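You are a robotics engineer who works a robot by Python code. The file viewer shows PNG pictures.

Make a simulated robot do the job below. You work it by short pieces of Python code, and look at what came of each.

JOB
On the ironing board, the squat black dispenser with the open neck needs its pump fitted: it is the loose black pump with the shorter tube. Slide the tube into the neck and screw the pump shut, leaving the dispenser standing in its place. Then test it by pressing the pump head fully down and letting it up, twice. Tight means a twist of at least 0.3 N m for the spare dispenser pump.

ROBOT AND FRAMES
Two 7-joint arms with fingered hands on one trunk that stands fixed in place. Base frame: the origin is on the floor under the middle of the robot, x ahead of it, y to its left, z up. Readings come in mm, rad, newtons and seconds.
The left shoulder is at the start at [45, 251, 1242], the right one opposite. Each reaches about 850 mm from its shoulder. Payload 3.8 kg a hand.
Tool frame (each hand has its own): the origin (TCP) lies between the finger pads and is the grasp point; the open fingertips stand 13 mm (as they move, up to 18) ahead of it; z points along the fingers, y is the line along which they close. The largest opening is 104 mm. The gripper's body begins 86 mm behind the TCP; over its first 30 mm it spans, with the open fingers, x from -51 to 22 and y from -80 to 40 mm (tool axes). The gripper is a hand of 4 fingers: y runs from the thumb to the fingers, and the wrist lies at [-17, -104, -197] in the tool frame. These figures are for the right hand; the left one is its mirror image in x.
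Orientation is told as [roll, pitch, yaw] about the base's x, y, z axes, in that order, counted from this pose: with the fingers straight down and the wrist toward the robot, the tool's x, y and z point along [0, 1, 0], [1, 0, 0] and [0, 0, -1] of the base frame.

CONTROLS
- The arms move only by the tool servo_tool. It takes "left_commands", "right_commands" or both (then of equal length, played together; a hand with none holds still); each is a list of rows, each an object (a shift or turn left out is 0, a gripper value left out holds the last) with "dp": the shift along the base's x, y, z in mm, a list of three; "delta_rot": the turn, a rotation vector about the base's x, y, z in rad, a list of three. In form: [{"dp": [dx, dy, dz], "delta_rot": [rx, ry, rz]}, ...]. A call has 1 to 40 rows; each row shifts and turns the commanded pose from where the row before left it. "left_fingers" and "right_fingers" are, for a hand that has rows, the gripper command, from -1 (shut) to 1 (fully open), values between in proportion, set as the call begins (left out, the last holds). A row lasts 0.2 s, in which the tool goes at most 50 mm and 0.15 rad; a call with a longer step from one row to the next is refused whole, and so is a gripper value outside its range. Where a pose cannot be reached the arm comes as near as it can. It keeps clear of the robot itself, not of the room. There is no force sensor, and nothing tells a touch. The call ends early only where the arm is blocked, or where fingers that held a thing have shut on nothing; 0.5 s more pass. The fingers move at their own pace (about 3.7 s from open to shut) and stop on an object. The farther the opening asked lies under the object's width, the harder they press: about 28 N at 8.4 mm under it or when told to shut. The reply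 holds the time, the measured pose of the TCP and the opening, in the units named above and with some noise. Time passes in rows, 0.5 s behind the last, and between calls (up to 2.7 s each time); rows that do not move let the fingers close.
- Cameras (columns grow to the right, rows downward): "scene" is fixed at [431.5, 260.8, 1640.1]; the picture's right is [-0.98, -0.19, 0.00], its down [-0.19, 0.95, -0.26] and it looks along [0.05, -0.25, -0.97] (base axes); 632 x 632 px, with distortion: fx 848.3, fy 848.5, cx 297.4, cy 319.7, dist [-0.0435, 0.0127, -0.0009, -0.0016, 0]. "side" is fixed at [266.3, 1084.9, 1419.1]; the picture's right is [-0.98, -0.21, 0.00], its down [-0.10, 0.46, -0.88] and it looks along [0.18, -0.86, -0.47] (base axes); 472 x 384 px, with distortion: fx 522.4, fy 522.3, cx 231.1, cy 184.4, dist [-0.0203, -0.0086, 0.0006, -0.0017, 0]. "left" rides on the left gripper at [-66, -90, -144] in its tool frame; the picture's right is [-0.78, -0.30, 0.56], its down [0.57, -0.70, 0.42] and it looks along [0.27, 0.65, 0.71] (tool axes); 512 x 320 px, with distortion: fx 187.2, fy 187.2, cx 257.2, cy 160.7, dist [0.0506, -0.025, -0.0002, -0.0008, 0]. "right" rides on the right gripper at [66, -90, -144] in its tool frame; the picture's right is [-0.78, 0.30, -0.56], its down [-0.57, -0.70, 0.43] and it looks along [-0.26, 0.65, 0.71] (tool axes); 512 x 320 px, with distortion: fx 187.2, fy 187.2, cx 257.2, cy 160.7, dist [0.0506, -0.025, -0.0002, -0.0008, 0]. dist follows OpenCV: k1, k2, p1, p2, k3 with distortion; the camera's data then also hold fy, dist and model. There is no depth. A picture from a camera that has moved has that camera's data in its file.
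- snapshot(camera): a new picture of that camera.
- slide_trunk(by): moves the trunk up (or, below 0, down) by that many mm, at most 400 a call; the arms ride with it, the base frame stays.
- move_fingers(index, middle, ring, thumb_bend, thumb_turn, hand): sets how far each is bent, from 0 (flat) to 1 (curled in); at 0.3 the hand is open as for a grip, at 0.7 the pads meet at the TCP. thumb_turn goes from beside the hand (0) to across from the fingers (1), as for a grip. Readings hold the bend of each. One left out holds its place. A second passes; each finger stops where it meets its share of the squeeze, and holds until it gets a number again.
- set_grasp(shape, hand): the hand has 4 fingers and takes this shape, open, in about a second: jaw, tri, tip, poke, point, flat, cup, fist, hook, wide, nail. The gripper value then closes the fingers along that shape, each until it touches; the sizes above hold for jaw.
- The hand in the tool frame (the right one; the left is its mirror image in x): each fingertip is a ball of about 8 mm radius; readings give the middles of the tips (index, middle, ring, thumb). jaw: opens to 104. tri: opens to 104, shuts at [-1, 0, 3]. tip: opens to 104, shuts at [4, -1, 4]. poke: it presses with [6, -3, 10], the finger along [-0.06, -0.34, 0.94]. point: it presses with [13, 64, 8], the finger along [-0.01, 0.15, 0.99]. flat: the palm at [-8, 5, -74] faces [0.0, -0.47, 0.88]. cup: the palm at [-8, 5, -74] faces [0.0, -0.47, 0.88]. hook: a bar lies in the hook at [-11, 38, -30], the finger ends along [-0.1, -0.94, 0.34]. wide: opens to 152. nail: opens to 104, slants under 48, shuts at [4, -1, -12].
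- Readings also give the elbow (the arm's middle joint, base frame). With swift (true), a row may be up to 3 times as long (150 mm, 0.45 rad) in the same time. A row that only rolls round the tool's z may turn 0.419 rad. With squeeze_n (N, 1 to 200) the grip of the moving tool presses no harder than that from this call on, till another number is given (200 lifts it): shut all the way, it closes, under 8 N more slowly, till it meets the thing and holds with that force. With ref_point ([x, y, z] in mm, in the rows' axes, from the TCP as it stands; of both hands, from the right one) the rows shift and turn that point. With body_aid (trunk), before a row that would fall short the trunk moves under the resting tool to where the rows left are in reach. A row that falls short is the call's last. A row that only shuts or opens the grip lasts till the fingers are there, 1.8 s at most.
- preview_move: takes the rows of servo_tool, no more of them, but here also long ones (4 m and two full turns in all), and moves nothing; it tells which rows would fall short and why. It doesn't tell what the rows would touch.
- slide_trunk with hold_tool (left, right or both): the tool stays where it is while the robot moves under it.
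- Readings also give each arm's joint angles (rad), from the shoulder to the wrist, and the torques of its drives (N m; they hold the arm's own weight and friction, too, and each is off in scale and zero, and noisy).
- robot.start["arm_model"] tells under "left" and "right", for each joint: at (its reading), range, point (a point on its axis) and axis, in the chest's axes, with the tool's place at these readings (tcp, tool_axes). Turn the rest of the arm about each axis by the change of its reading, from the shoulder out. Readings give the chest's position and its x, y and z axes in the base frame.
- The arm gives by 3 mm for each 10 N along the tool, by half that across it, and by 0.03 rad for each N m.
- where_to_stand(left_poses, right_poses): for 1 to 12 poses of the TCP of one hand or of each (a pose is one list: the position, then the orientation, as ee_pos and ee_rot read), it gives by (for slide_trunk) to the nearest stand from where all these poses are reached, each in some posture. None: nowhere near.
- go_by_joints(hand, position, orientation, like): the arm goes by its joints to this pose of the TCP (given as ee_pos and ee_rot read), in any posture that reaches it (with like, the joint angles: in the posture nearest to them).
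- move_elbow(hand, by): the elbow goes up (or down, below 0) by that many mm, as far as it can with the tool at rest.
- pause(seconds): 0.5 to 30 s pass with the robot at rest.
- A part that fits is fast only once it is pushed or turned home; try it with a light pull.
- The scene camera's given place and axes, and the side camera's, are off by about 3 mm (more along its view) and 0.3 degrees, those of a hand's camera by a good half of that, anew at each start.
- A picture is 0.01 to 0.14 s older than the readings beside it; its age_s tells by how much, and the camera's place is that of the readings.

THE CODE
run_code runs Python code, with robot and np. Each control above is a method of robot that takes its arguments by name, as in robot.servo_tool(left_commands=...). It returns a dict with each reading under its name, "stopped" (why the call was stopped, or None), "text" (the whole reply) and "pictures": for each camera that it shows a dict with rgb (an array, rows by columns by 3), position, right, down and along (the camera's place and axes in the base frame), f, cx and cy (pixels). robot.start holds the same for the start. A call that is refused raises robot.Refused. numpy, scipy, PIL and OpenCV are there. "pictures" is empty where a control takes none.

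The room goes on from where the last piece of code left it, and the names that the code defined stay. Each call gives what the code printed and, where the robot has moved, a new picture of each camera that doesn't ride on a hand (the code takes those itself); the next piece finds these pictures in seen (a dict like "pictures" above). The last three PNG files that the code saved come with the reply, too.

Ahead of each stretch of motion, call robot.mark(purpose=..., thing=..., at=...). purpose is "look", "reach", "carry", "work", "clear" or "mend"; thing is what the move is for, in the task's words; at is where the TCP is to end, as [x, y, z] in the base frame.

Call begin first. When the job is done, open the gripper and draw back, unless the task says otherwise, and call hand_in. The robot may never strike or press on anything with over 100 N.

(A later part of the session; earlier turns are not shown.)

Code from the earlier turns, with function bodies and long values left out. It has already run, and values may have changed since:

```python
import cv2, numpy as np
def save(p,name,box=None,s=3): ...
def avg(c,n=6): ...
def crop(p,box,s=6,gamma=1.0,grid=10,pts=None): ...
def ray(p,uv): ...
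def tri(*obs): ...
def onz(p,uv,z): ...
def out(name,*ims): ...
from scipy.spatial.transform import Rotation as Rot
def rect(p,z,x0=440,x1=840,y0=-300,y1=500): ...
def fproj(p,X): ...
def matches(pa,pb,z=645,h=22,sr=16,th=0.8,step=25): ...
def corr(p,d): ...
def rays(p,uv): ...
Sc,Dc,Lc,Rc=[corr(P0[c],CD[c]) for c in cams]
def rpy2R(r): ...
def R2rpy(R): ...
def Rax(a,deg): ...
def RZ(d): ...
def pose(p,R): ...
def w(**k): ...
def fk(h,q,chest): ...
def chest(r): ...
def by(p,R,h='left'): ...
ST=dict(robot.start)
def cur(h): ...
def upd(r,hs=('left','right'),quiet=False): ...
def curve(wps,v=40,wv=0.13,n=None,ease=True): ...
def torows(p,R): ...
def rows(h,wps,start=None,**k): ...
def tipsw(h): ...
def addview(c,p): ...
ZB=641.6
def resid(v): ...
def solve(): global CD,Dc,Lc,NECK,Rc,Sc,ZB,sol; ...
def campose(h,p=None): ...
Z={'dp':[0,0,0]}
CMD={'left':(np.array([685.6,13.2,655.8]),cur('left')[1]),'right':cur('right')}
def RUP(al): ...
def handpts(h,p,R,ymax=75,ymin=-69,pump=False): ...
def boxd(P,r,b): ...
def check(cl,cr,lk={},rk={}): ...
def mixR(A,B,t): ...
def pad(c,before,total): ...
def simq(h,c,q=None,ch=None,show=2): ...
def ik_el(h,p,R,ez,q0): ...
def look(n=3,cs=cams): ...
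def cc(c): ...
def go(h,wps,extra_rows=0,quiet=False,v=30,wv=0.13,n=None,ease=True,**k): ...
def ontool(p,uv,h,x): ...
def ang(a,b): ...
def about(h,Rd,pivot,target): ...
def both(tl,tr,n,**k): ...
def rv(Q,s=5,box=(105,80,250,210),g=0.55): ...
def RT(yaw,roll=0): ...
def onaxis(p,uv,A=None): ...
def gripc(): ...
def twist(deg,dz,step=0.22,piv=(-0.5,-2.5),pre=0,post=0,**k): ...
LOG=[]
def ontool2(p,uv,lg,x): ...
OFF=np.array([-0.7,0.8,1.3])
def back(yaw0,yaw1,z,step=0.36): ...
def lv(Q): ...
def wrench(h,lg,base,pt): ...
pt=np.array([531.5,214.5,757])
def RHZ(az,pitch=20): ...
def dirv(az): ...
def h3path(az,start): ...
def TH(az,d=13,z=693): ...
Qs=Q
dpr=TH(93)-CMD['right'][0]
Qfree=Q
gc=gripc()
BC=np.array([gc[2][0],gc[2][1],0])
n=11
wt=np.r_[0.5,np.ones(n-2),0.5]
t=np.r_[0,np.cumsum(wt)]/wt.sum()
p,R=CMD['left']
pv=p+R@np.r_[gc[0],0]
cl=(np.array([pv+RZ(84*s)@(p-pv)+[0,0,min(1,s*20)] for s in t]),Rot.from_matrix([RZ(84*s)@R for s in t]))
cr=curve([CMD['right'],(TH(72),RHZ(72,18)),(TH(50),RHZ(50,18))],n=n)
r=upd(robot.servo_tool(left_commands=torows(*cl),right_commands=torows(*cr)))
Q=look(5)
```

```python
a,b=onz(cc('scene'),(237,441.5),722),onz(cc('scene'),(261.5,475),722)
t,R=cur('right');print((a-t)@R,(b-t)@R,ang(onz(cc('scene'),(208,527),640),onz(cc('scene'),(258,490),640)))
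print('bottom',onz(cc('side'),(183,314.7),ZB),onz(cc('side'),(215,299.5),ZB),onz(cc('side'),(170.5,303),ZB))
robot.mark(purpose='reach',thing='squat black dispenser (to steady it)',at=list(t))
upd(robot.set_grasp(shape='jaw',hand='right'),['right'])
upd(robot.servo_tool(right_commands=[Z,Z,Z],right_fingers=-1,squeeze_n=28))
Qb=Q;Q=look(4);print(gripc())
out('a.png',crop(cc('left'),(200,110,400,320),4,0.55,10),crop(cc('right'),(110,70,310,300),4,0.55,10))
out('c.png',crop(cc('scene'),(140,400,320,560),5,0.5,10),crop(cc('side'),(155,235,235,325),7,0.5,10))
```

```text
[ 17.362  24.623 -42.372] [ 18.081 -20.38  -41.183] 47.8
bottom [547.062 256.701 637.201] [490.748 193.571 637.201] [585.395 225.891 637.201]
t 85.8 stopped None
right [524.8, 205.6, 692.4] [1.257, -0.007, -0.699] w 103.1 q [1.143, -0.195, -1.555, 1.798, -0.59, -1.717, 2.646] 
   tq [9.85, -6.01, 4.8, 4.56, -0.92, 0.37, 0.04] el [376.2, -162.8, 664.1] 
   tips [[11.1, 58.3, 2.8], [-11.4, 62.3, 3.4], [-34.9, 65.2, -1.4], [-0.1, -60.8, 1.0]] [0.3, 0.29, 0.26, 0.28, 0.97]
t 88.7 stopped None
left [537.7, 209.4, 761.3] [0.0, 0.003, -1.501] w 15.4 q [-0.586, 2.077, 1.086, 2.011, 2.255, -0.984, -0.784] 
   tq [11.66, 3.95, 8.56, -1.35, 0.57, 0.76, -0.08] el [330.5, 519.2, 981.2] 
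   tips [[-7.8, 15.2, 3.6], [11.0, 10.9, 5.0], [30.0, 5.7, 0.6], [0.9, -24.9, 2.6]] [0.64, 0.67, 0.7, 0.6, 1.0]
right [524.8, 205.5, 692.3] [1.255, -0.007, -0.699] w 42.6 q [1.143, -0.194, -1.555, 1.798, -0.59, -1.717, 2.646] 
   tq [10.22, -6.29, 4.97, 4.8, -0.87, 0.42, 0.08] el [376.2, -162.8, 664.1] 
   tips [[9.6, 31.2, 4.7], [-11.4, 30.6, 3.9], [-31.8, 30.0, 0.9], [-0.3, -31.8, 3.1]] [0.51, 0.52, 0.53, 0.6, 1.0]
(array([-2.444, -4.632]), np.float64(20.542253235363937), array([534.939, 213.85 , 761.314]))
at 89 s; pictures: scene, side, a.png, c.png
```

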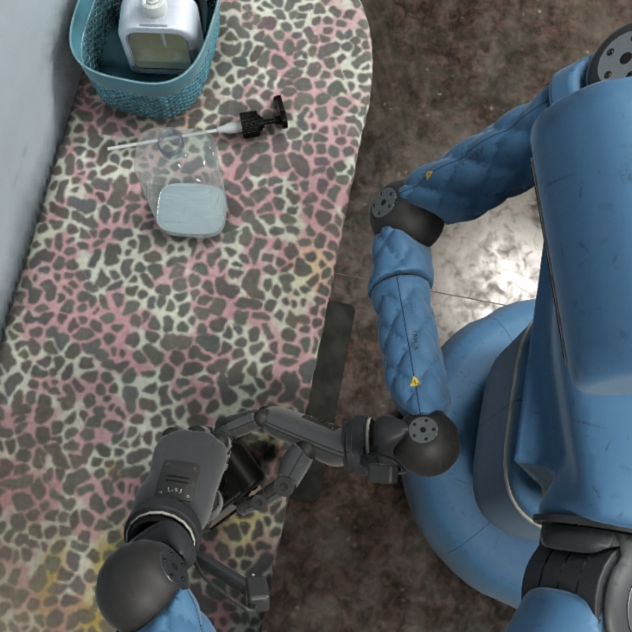

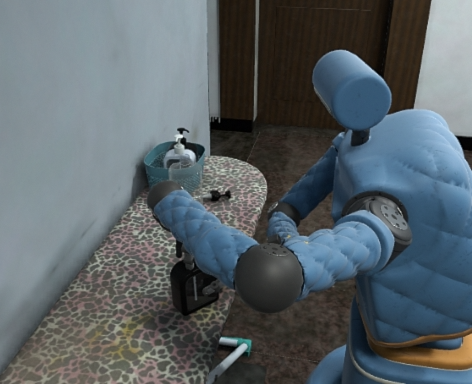

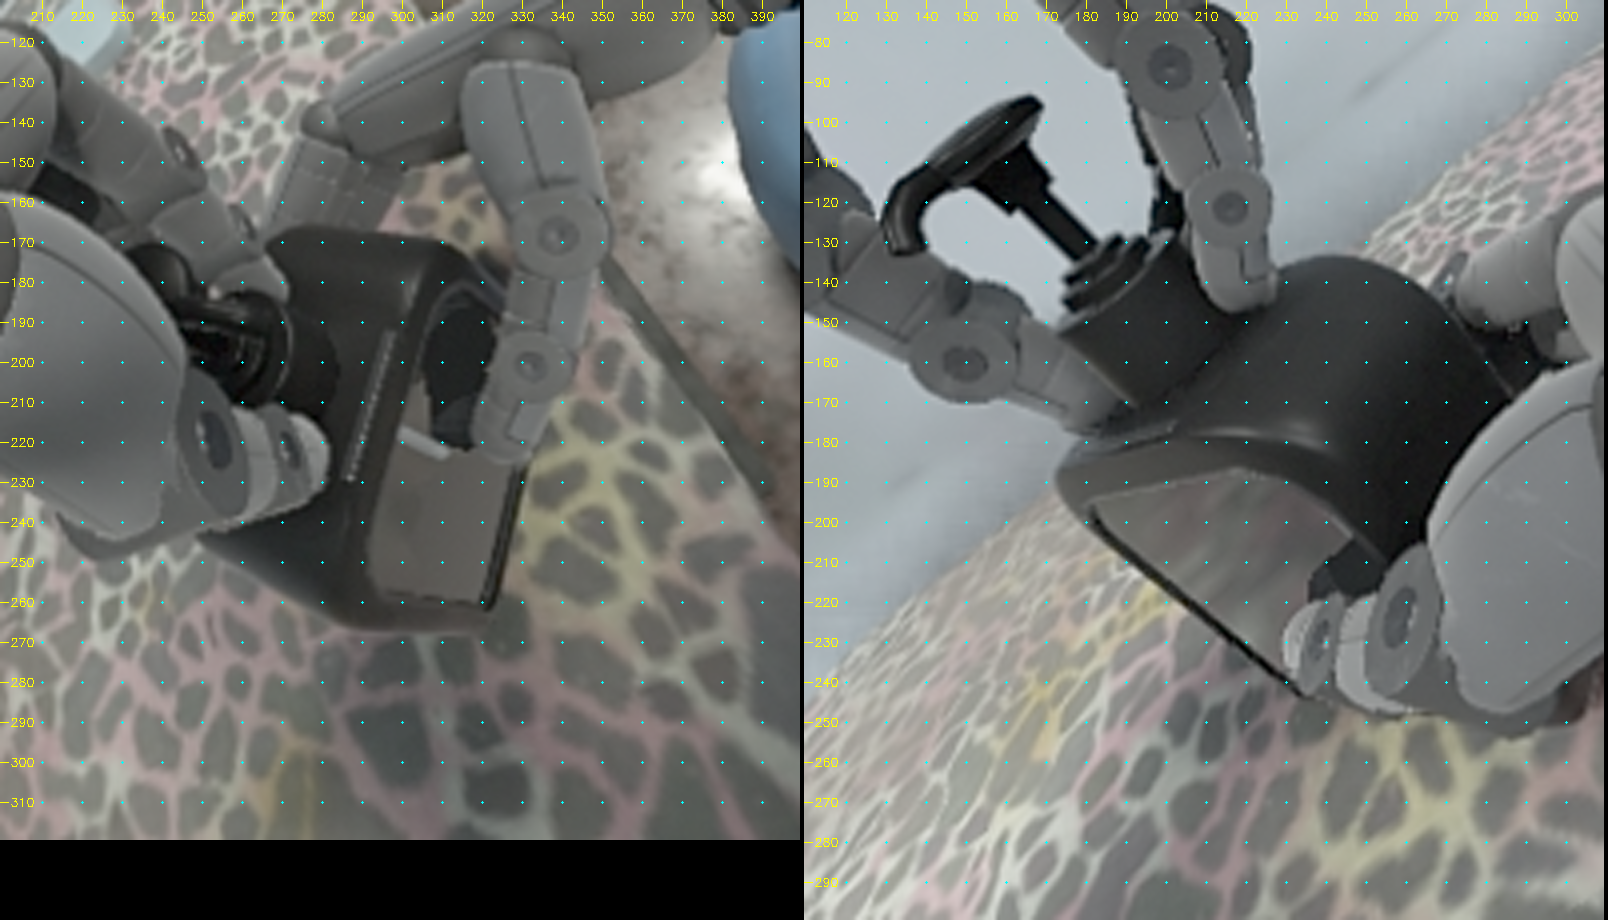

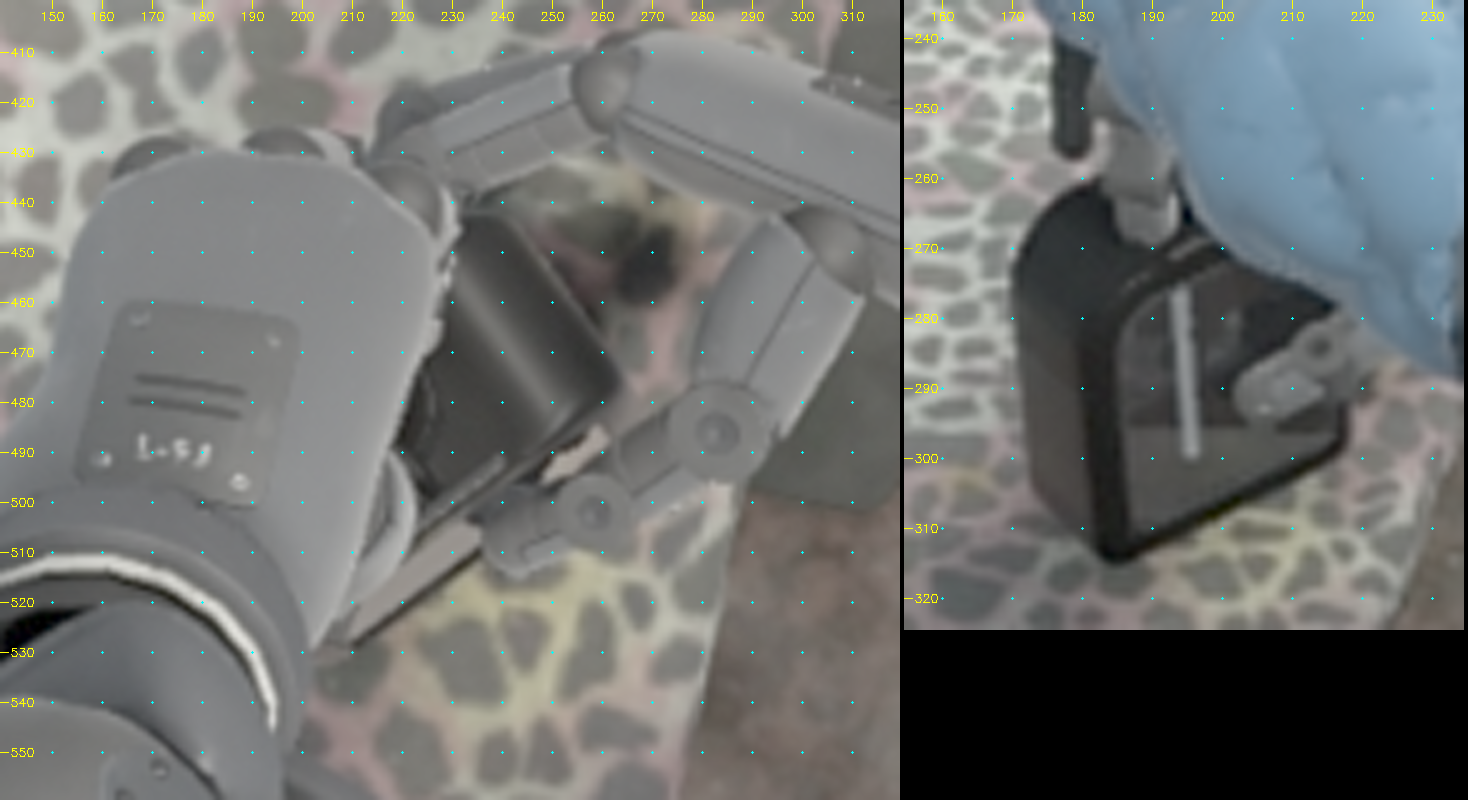

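```python
robot.mark(purpose='work',thing='screw the pump tight',at=list(cur('left')[0]))
B0={k:v for k,v in ST.items() if k!='pictures'}
LB=np.mean([[11.49,3.79,8.9,-1.38,0.56,0.58,-0.11],[11.66,3.95,8.56,-1.35,0.57,0.76,-0.08]],0)
RB2=np.mean([[10.44,-6.7,4.7,4.25,-0.89,0.31,-0.08],[9.85,-6.01,4.8,4.56,-0.92,0.37,0.04],[10.22,-6.29,4.97,4.8,-0.87,0.42,0.08]],0)
Qt0=Q
r=twist(-35,-0.6,step=0.09,piv=(-2,-4.3),pre=3,left_fingers=-1,squeeze_n=28)
pt=np.array([534.8,213.5,757])
print(wrench('left',r,LB,pt),wrench('right',r,RB2,pt))
Q=look(5)
out('a.png',crop(Qt0['right'],(110,70,290,260),4,0.55,10),crop(Q['right'],(110,70,290,260),4,0.55,10))
out('b.png',lv(Qt0),lv(Q))
print(robot.preview_move(left_commands=[Z]).keys())
```

```text
t 91.2 stopped None
left [535.6, 207.6, 760.5] [0.001, -0.005, -2.094] w 10.4 q [-0.735, 2.232, 1.213, 1.789, 2.447, -1.328, -1.374] 
   tq [12.38, 3.25, 8.11, -0.17, 0.56, -0.75, -0.41] el [374.6, 487.3, 976.4] 
   tips [[-7.8, 16.8, 4.6], [11.3, 7.0, 3.5], [29.7, 5.1, 0.3], [-1.5, -21.1, 2.9]] [0.61, 0.7, 0.71, 0.6, 1.0]
right [524.6, 206.0, 691.2] [1.257, -0.011, -0.71] w 40.3 q [1.141, -0.204, -1.559, 1.789, -0.6, -1.73, 2.648] 
   tq [11.32, -6.49, 5.14, 4.24, -1.07, 0.26, 0.16] el [374.8, -155.4, 664.3] 
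   tips [[8.7, 30.3, 4.2], [-11.2, 30.1, 3.6], [-32.7, 28.8, -0.3], [-0.8, -33.9, 2.5]] [0.53, 0.53, 0.54, 0.6, 1.0]
grip (array([-5.534, -2.297]), np.float64(19.230929179472895), array([531.954, 212.355, 760.483]))
(array([-4.94,  4.45,  1.65, -0.1 , -0.4 , -0.42]), array([1.89, 1.  , 0.79, 0.22, 0.38, 0.2 ])) (array([ 1.3 ,  1.63,  0.54,  0.12, -0.04, -0.41]), array([0.96, 1.9 , 0.93, 0.12, 0.22, 0.41]))
dict_keys(['stopped', 'text', 'every row is in reach', 'left fingertips at the last pose, as now bent (base frame)', 'pictures'])
at 91 s; pictures: scene, side, a.png, b.png
```

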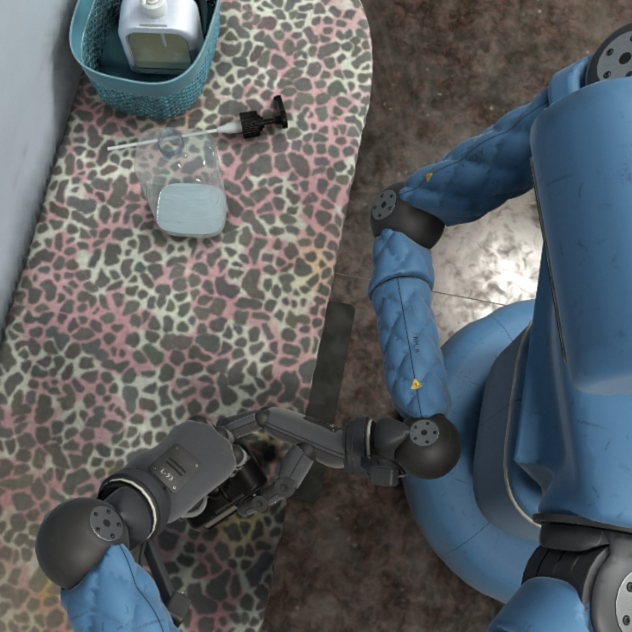

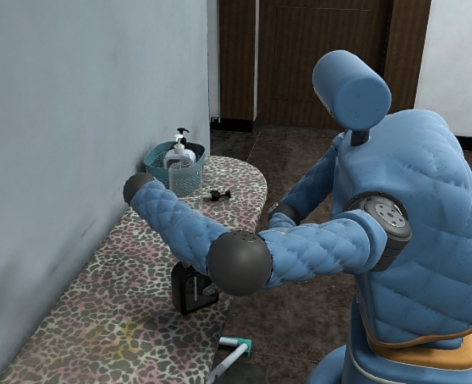

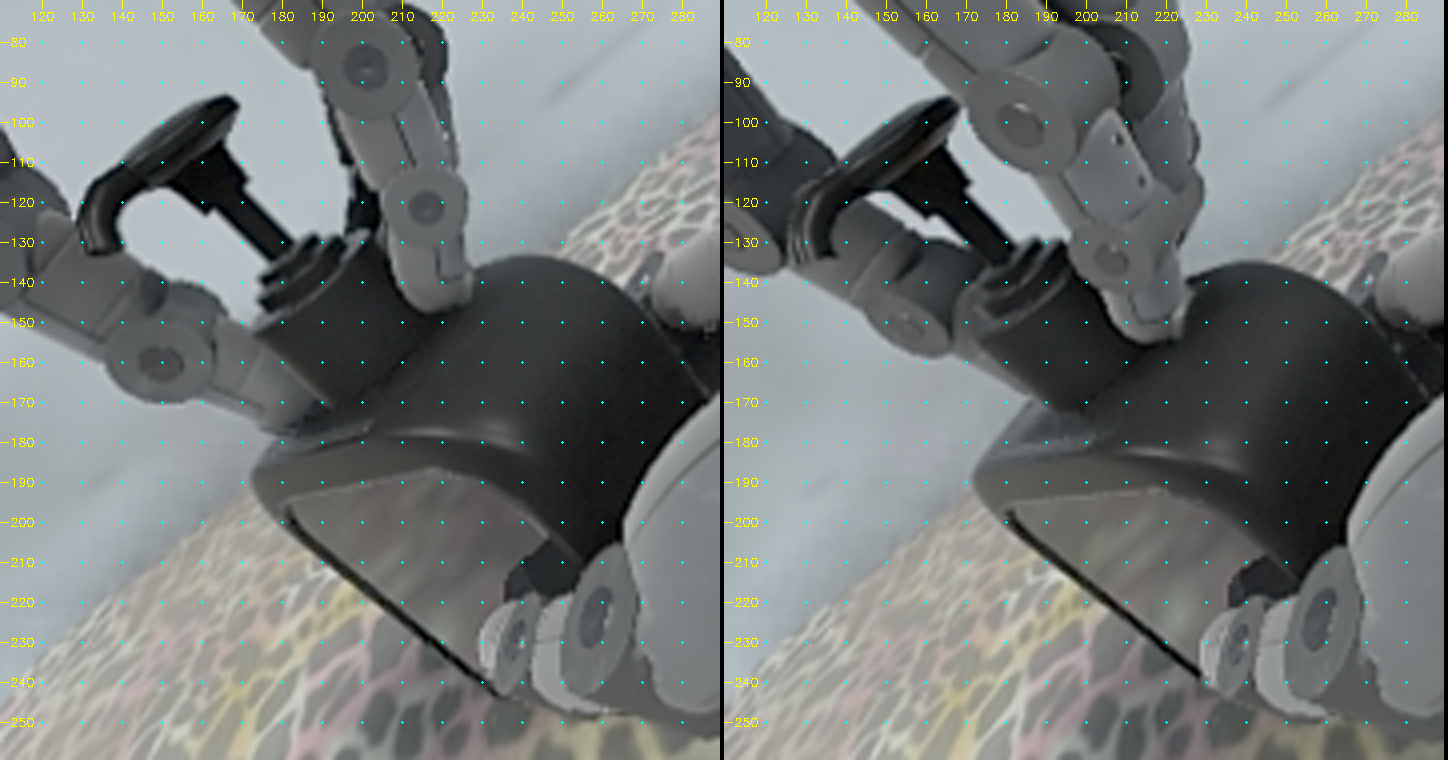

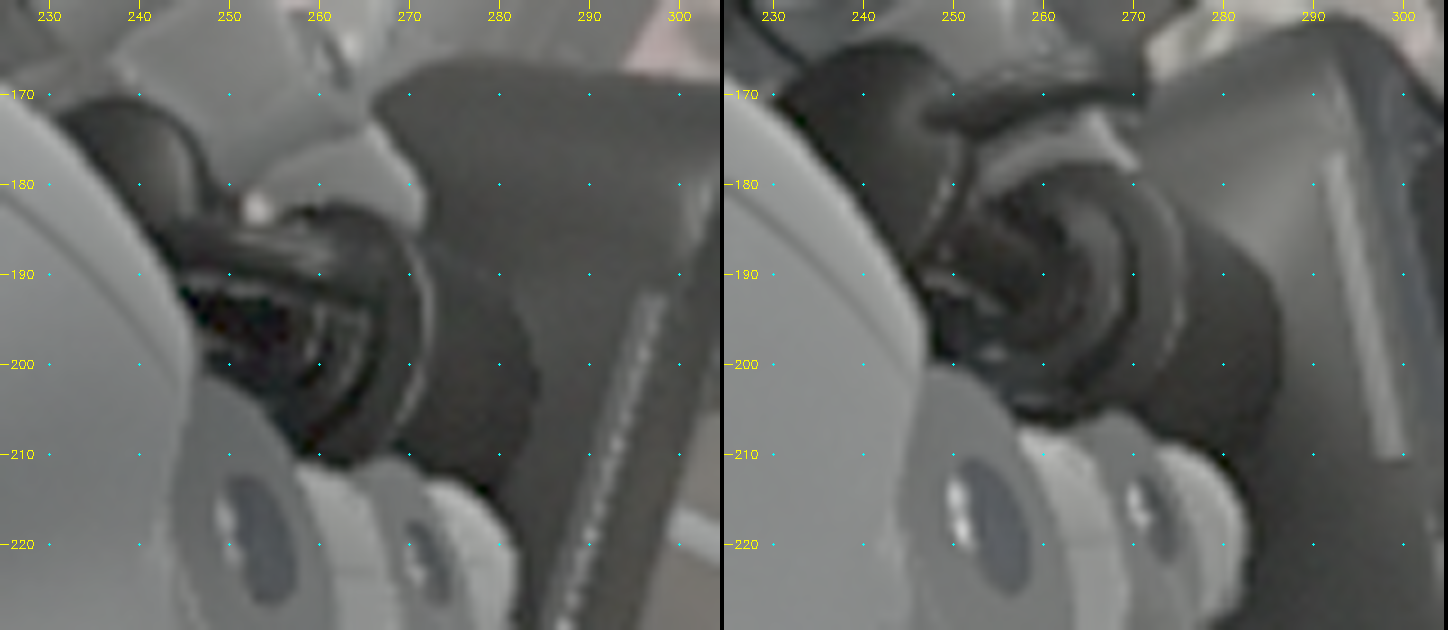

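```python
def keep(r): return {k:v for k,v in r.items() if k!='pictures'}
LD=[LOG[-1],keep(upd(robot.pause(seconds=0.5)))]
Qt1=Q
UN=[keep(upd(robot.servo_tool(left_commands=[Z],left_fingers=-0.15)))]
def mean(L_,k): return np.mean([l[k] for l in L_],0)
def report(LD,UN):
    for h in ('left','right'):
        lg=dict(LD[-1]);lg[h+'_joint torques']=mean(LD,h+'_joint torques')
        print(h,wrench(h,lg,mean(UN,h+'_joint torques'),pt),'dyaw/0.03',((mean(LD,h+'_ee_rot')-mean(UN,h+'_ee_rot'))/0.03).round(2),'dp',mean(LD,h+'_ee_pos')-mean(UN,h+'_ee_pos'))
report(LD,UN)
Q=look(5)
def rz(Q): return crop(Q['right'],(115,85,235,205),4,0.55,10)
out('a.png',rz(Qt0),rz(Qt1),rz(Q))
out('b.png',lv(Qt1),lv(Q))
```

```text
t 91.7 stopped None
left [535.6, 207.5, 760.5] [-0.001, -0.005, -2.096] w 10.3 q [-0.737, 2.234, 1.213, 1.789, 2.447, -1.33, -1.374] 
   tq [12.74, 3.11, 7.77, -0.08, 0.52, -0.73, -0.39] el [374.6, 487.3, 976.4] 
   tips [[-7.8, 16.8, 4.6], [11.3, 7.0, 3.5], [29.7, 5.1, 0.3], [-1.5, -21.1, 2.9]] [0.61, 0.7, 0.71, 0.6, 1.0]
right [524.6, 205.8, 691.2] [1.257, -0.013, -0.712] w 40.4 q [1.141, -0.204, -1.559, 1.787, -0.602, -1.731, 2.648] 
   tq [10.78, -6.3, 5.72, 4.76, -1.01, 0.26, 0.14] el [374.8, -155.4, 664.3] 
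   tips [[8.7, 30.3, 4.2], [-11.2, 30.1, 3.6], [-32.7, 28.8, -0.3], [0.4, -33.2, 2.7]] [0.53, 0.53, 0.54, 0.6, 1.0]
t 93.3 stopped None
left [535.1, 208.1, 760.1] [0.0, -0.001, -2.11] w 43.8 q [-0.737, 2.236, 1.213, 1.787, 2.447, -1.337, -1.384] 
   tq [13.86, 2.37, 8.42, -1.04, 0.7, 0.22, -0.09] el [376.8, 485.1, 975.9] 
   tips [[-9.1, 30.6, 4.4], [10.7, 30.2, 4.3], [32.1, 29.8, 0.4], [0.1, -30.1, 3.3]] [0.53, 0.53, 0.53, 0.53, 1.0]
right [525.0, 205.6, 691.8] [1.256, -0.002, -0.696] w 40.1 q [1.141, -0.195, -1.55, 1.799, -0.586, -1.717, 2.646] 
   tq [9.5, -6.91, 4.98, 4.67, -1.03, 0.36, 0.11] el [375.8, -159.7, 662.4] 
   tips [[10.2, 30.9, 3.9], [-11.2, 30.1, 3.6], [-32.7, 28.8, -0.3], [0.4, -33.2, 2.7]] [0.52, 0.53, 0.54, 0.6, 1.0]
left (array([ 0.4 ,  0.08, -1.31,  0.39,  0.51, -0.83]), array([1.89, 1.  , 0.79, 0.22, 0.38, 0.19])) dyaw/0.03 [ 0.   -0.13  0.5 ] dp [ 0.5  -0.55  0.4 ]
right (array([ 2.26, -0.86,  1.06, -0.1 ,  0.16,  0.29]), array([0.96, 1.9 , 0.93, 0.12, 0.22, 0.41])) dyaw/0.03 [ 0.03 -0.33 -0.5 ] dp [-0.4  0.3 -0.6]
at 93 s; pictures: scene, side, a.png, b.png
```

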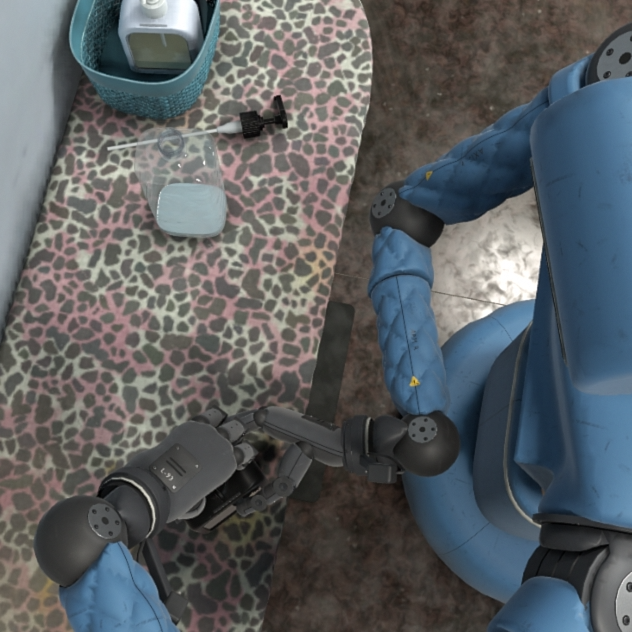

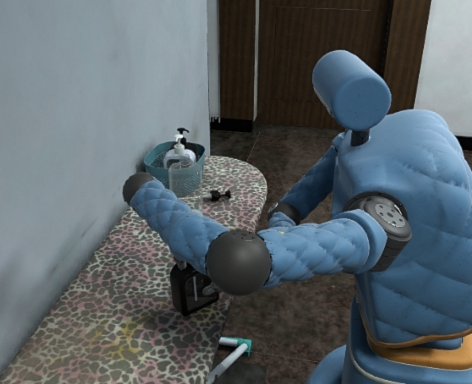

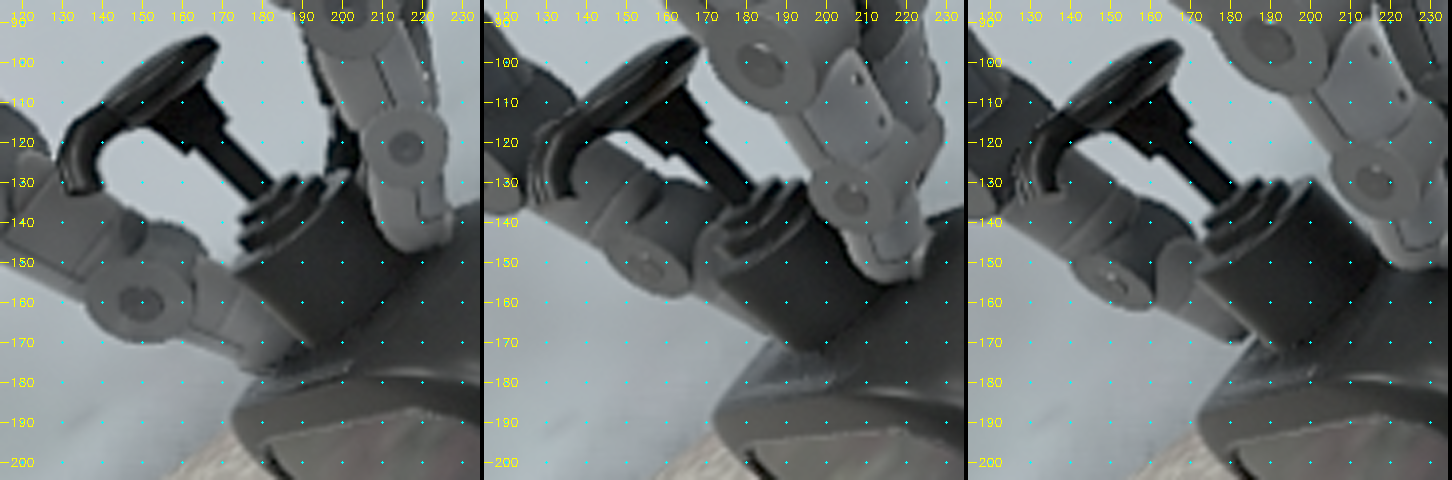

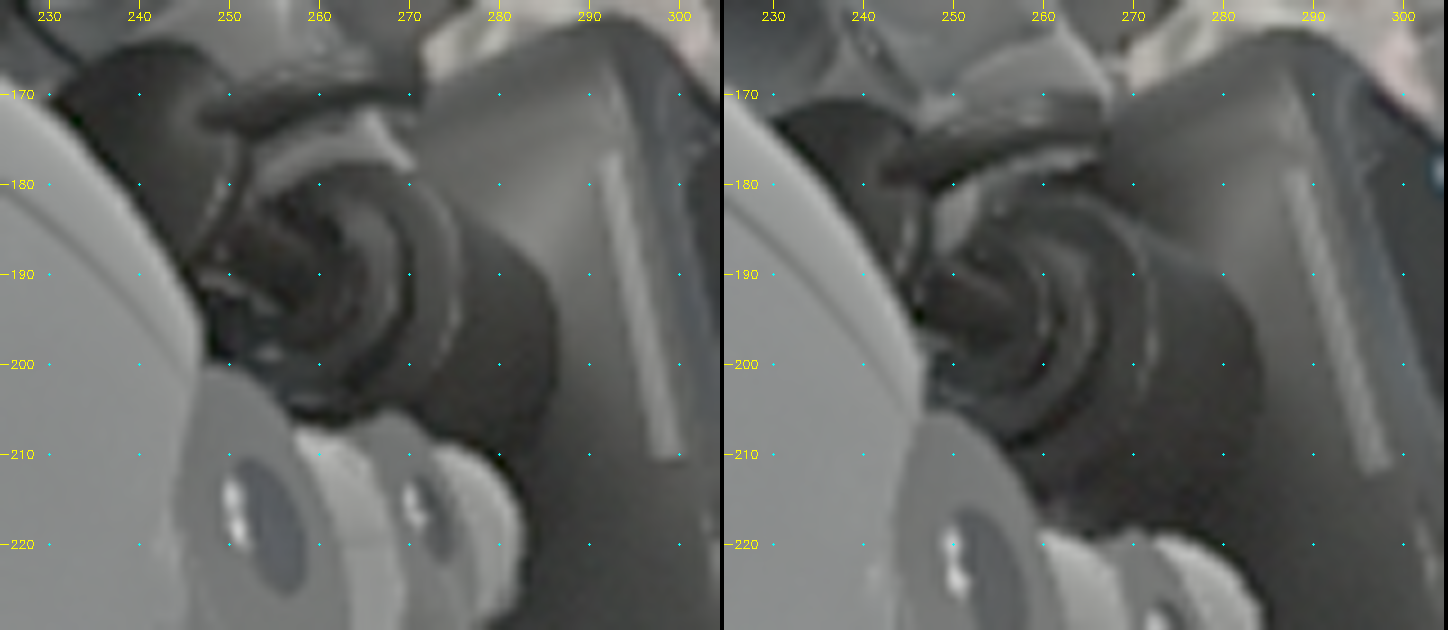

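```python
Qtight=Q
yb=ang(onz(cc('left'),(297.3,211.7),742),onz(cc('left'),(288.3,178.7),742));print('bottle yaw',yb)
robot.mark(purpose='mend',thing='squat black dispenser, back to its first heading',at=[532,212,760])
upd(robot.servo_tool(left_commands=[Z],left_fingers=-1,squeeze_n=10),['left'])
robot.mark(purpose='clear',thing='squat black dispenser',at=[515,125,725])
upd(robot.set_grasp(shape='wide',hand='right'))
gc=gripc();print(gc)
Q=look(3)
out('c.png',crop(cc('scene'),(140,400,320,560),5,0.5,10),crop(cc('side'),(155,235,235,325),7,0.5,10))
cr=curve([CMD['right'],(TH(66,35,702),RHZ(66,18)),(TH(80,90,722),RHZ(80,18))],n=8)
print(robot.preview_move(right_commands=torows(*cr))['text']);simq('right',cr,show=2)
```

```text
bottle yaw 47.4
t 95.2 stopped None
left [535.2, 207.9, 760.7] [0.0, -0.003, -2.109] w 16.2 q [-0.737, 2.236, 1.213, 1.785, 2.449, -1.337, -1.382] 
   tq [12.64, 2.45, 7.62, -1.14, 0.31, 0.08, -0.11] el [376.8, 485.1, 975.9] 
   tips [[-8.1, 15.8, 5.3], [11.9, 11.1, 3.3], [29.6, 6.2, -0.7], [-0.7, -24.0, 2.5]] [0.63, 0.68, 0.7, 0.6, 1.0]
t 96.1 stopped None
left [535.4, 208.3, 760.2] [0.005, 0.005, -2.108] w 15.5 q [-0.735, 2.234, 1.213, 1.796, 2.442, -1.33, -1.381] 
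   tq [13.65, 2.42, 8.44, -0.86, 0.66, 0.27, -0.05] el [376.3, 486.8, 973.6] 
   tips [[-8.1, 15.8, 5.3], [11.0, 10.0, 3.6], [29.8, 4.4, 0.7], [0.7, -24.6, 3.4]] [0.63, 0.68, 0.71, 0.6, 1.0]
right [524.8, 205.6, 692.3] [1.255, -0.001, -0.699] w 143.2 q [1.141, -0.197, -1.55, 1.799, -0.586, -1.719, 2.644] 
   tq [9.53, -5.92, 4.54, 4.45, -0.82, 0.34, 0.04] el [377.4, -156.0, 665.3] 
   tips [[15.2, 82.4, -14.1], [-11.9, 80.3, -9.5], [-37.2, 78.4, -12.5], [0.1, -80.7, -11.1]] [0.14, 0.18, 0.17, 0.0, 0.96]
(array([-3.811, -4.424]), np.float64(20.673965324112384), array([534.39 , 214.051, 760.203]))
every row is in reach
right fingertips at the last pose, as now bent (base frame): [[597.0, 104.0, 739.0], [597.0, 97.0, 714.0], [594.0, 87.0, 690.0], [434.0, 129.0, 725.0]]
0 [ 1.14 -0.19 -1.54  1.79 -0.58 -1.7   2.65] el [ 378. -161.  664.] wr [323. 124. 738.] err 0.0
2 [ 1.17 -0.1  -1.54  1.89 -0.52 -1.61  2.62] el [ 388. -187.  665.] wr [331.  97. 740.] err 0.0
4 [ 1.21  0.03 -1.52  2.02 -0.42 -1.47  2.59] el [ 402. -230.  671.] wr [345.  54. 746.] err 0.0
6 [ 1.27  0.2  -1.49  2.15 -0.29 -1.31  2.56] el [ 414. -285.  686.] wr [365.   2. 756.] err 0.0
8 [ 1.33  0.36 -1.47  2.25 -0.18 -1.15  2.54] el [ 418. -337.  707.] wr [383. -46. 767.] err 0.0
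at 96 s; pictures: scene, side, c.png
```

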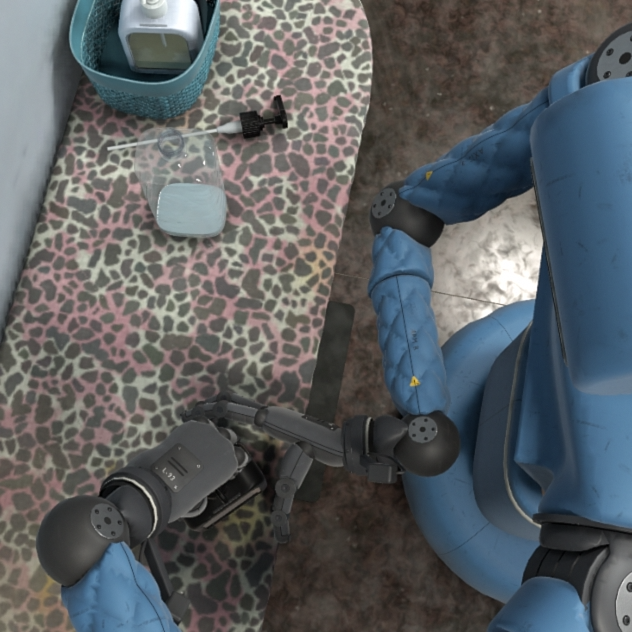

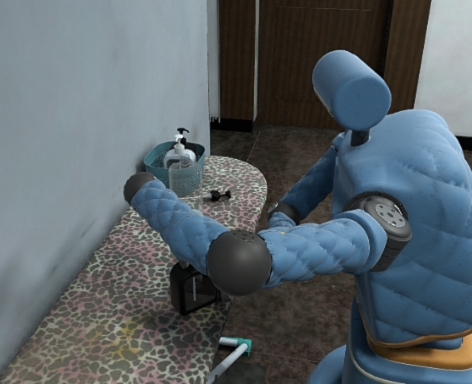

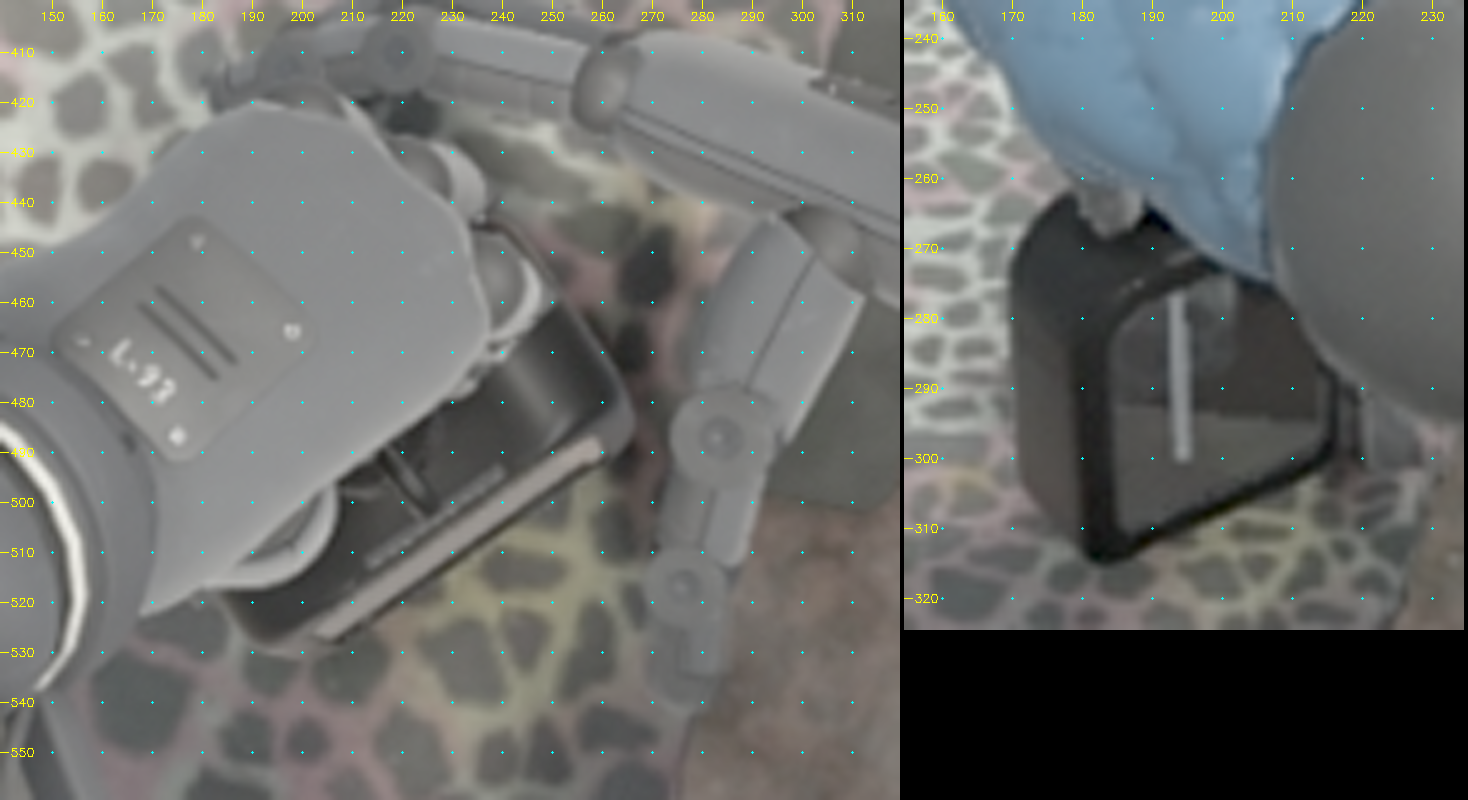

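```python
yb=ang(onz(cc('scene'),(213,512),742),onz(cc('scene'),(240,493.7),742));print(yb)
deg=-2.5-yb-1.5
n=8;wt=np.r_[0.5,np.ones(n-2),0.5];t=np.r_[0,np.cumsum(wt)]/wt.sum()
p,R=CMD['left'];pv=p+R@np.r_[gc[0],0]
cl=(np.array([pv+RZ(deg*s)@(p-pv)+np.array([1.5,-1.5,0])*s for s in t]),Rot.from_matrix([RZ(deg*s)@R for s in t]))
cr=curve([CMD['right'],(TH(66,35,708),RHZ(66,18)),(TH(80,90,738),RHZ(80,18))],n=8)
robot.mark(purpose='mend',thing='squat black dispenser, back to its first heading',at=list(cl[0][-1]))
r=upd(robot.servo_tool(left_commands=torows(*cl),right_commands=torows(*cr)))
CMD['left']=(cl[0][-1],cl[1][-1].as_matrix());CMD['right']=(cr[0][-1],cr[1][-1].as_matrix())
Q=look(3)
out('c.png',crop(cc('scene'),(150,430,280,540),5,0.5,10),crop(Sc,(150,430,280,540),5,0.5,10))
out('b.png',crop(cc('side'),(155,235,235,325),7,0.5,10),crop(Dc,(155,235,235,325),7,0.5,10))
```

```text
45.4
t 98.4 stopped None
left [531.6, 206.7, 759.6] [0.005, 0.004, -2.965] w 15.5 q [-0.812, 2.475, 1.286, 1.634, 2.409, -1.775, -2.012] 
   tq [15.58, 1.88, 7.65, -1.0, 0.67, -0.22, 0.0] el [426.8, 427.7, 978.1] 
   tips [[-8.1, 15.8, 5.3], [11.0, 10.0, 3.6], [29.8, 4.4, 0.7], [0.1, -25.5, 3.1]] [0.63, 0.68, 0.71, 0.6, 1.0]
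right [518.9, 127.0, 736.2] [1.256, -0.001, -0.178] w 152.0 q [1.351, 0.339, -1.445, 2.283, -0.138, -1.215, 2.517] 
   tq [12.09, -2.22, 5.78, 2.43, -0.84, 0.34, 0.05] el [424.5, -329.9, 712.2] 
   tips [[15.2, 82.4, -14.1], [-11.0, 83.4, -12.7], [-37.9, 83.7, -17.5], [-0.2, -84.1, -13.6]] [0.14, 0.16, 0.13, 0.0, 0.96]
at 98 s; pictures: scene, side, c.png, b.png
```

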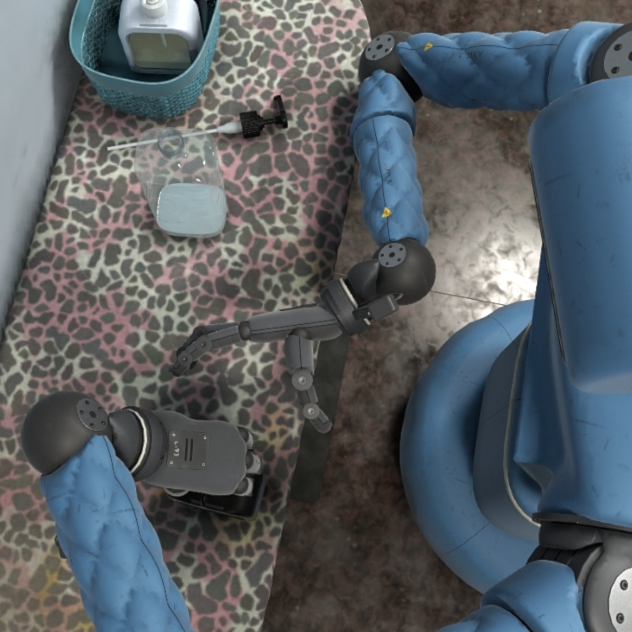

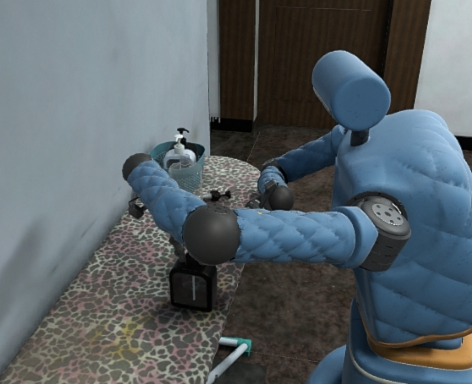

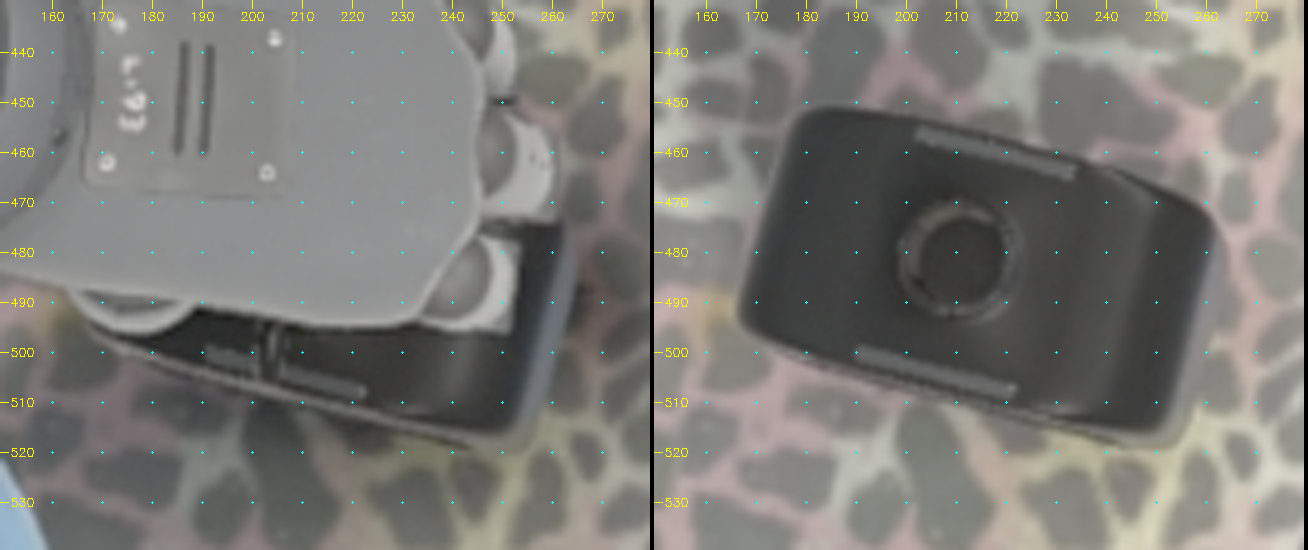

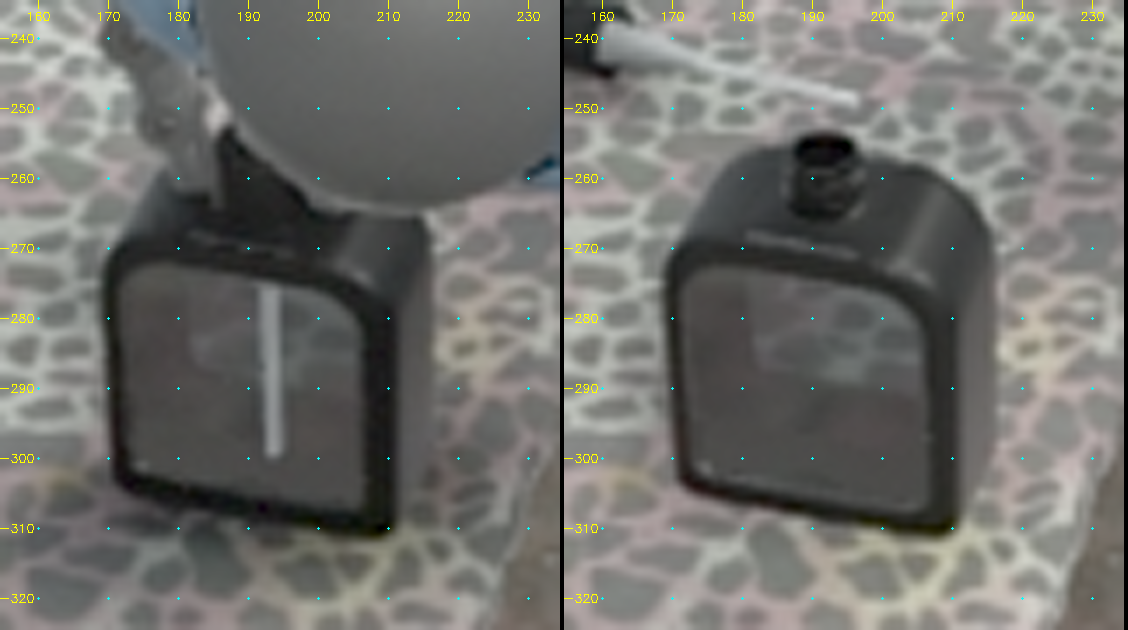

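```python
AX=np.array([535.3,212.3,0.])
fd=np.array([0.06,-0.34,0.94]);fd/=np.linalg.norm(fd)
Rb=RT(-105);v=np.cross(Rb@fd,[0,0,-1]);RP=Rot.from_rotvec(v/np.linalg.norm(v)*np.arcsin(np.linalg.norm(v))).as_matrix()@Rb
TIP=np.array([-6,-3,10.])
def PP(z): return AX+[0,0,z]-RP@TIP
p,R=CMD['left']
c=curve([CMD['left'],(AX+[0,0,812],RT(-160)),(PP(830)+OFF,RP)],v=25)
print(RP@fd,robot.preview_move(left_commands=torows(*c)+[{'dp':[0,0,-55]}])['text'])
robot.mark(purpose='reach',thing='pump head',at=list(PP(803)))
upd(robot.servo_tool(left_commands=[Z]+torows(*c),left_fingers=0.25),['left'])
CMD['left']=(c[0][-1],RP)
upd(robot.set_grasp(shape='poke',hand='left'),['left'])
Q=look(5);Qup=Q
vert=[AX+[0,0,z] for z in range(745,860,10)]
print(tipsw('left'))
out('a.png',crop(cc('right'),(100,100,240,240),7,0.55,10,pts=np.vstack([vert,tipsw('left')[:1]])))
out('b.png',crop(cc('left'),(220,150,330,270),7,0.5,10,pts=np.vstack([vert,tipsw('left')[:1]])),crop(cc('side'),(165,215,225,320),8,0.5,10,pts=vert))
```

```text
[-0. -0. -1.] every row is in reach
left fingertips at the last pose, as now bent (base frame): [[529.0, 198.0, 786.0], [549.0, 199.0, 784.0], [569.0, 200.0, 785.0], [547.0, 234.0, 774.0]]
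t 102.5 stopped None
left [540.8, 211.4, 841.9] [-0.06, -0.343, -1.822] w 65.3 q [-0.695, 2.117, 1.248, 1.674, 2.765, -1.34, -1.286] 
   tq [12.06, 3.99, 8.68, -1.46, 1.03, 0.32, -0.11] el [346.5, 511.1, 970.8] 
   tips [[-10.3, 39.6, 4.0], [10.7, 40.3, 3.5], [32.8, 39.8, 0.9], [-0.1, -41.4, 3.4]] [0.45, 0.45, 0.45, 0.45, 0.99]
t 104.1 stopped None
left [542.0, 212.2, 840.0] [-0.06, -0.343, -1.822] w 0.0 q [-0.696, 2.119, 1.248, 1.672, 2.765, -1.34, -1.288] 
   tq [12.63, 3.37, 8.8, -1.19, 0.88, 0.28, -0.09] el [347.6, 512.0, 970.3] 
   tips [[-6.6, -5.9, 0.3], [10.9, -2.7, -43.0], [29.9, -6.7, -47.7], [-18.4, 1.0, -34.1]] [0.73, 0.91, 0.91, 1.0, 0.85]
[[536.99  219.255 838.106]
 [559.202 225.087 878.899]
 [579.079 225.108 880.899]
 [528.894 226.793 873.431]]
at 104 s; pictures: scene, side, a.png, b.png
```

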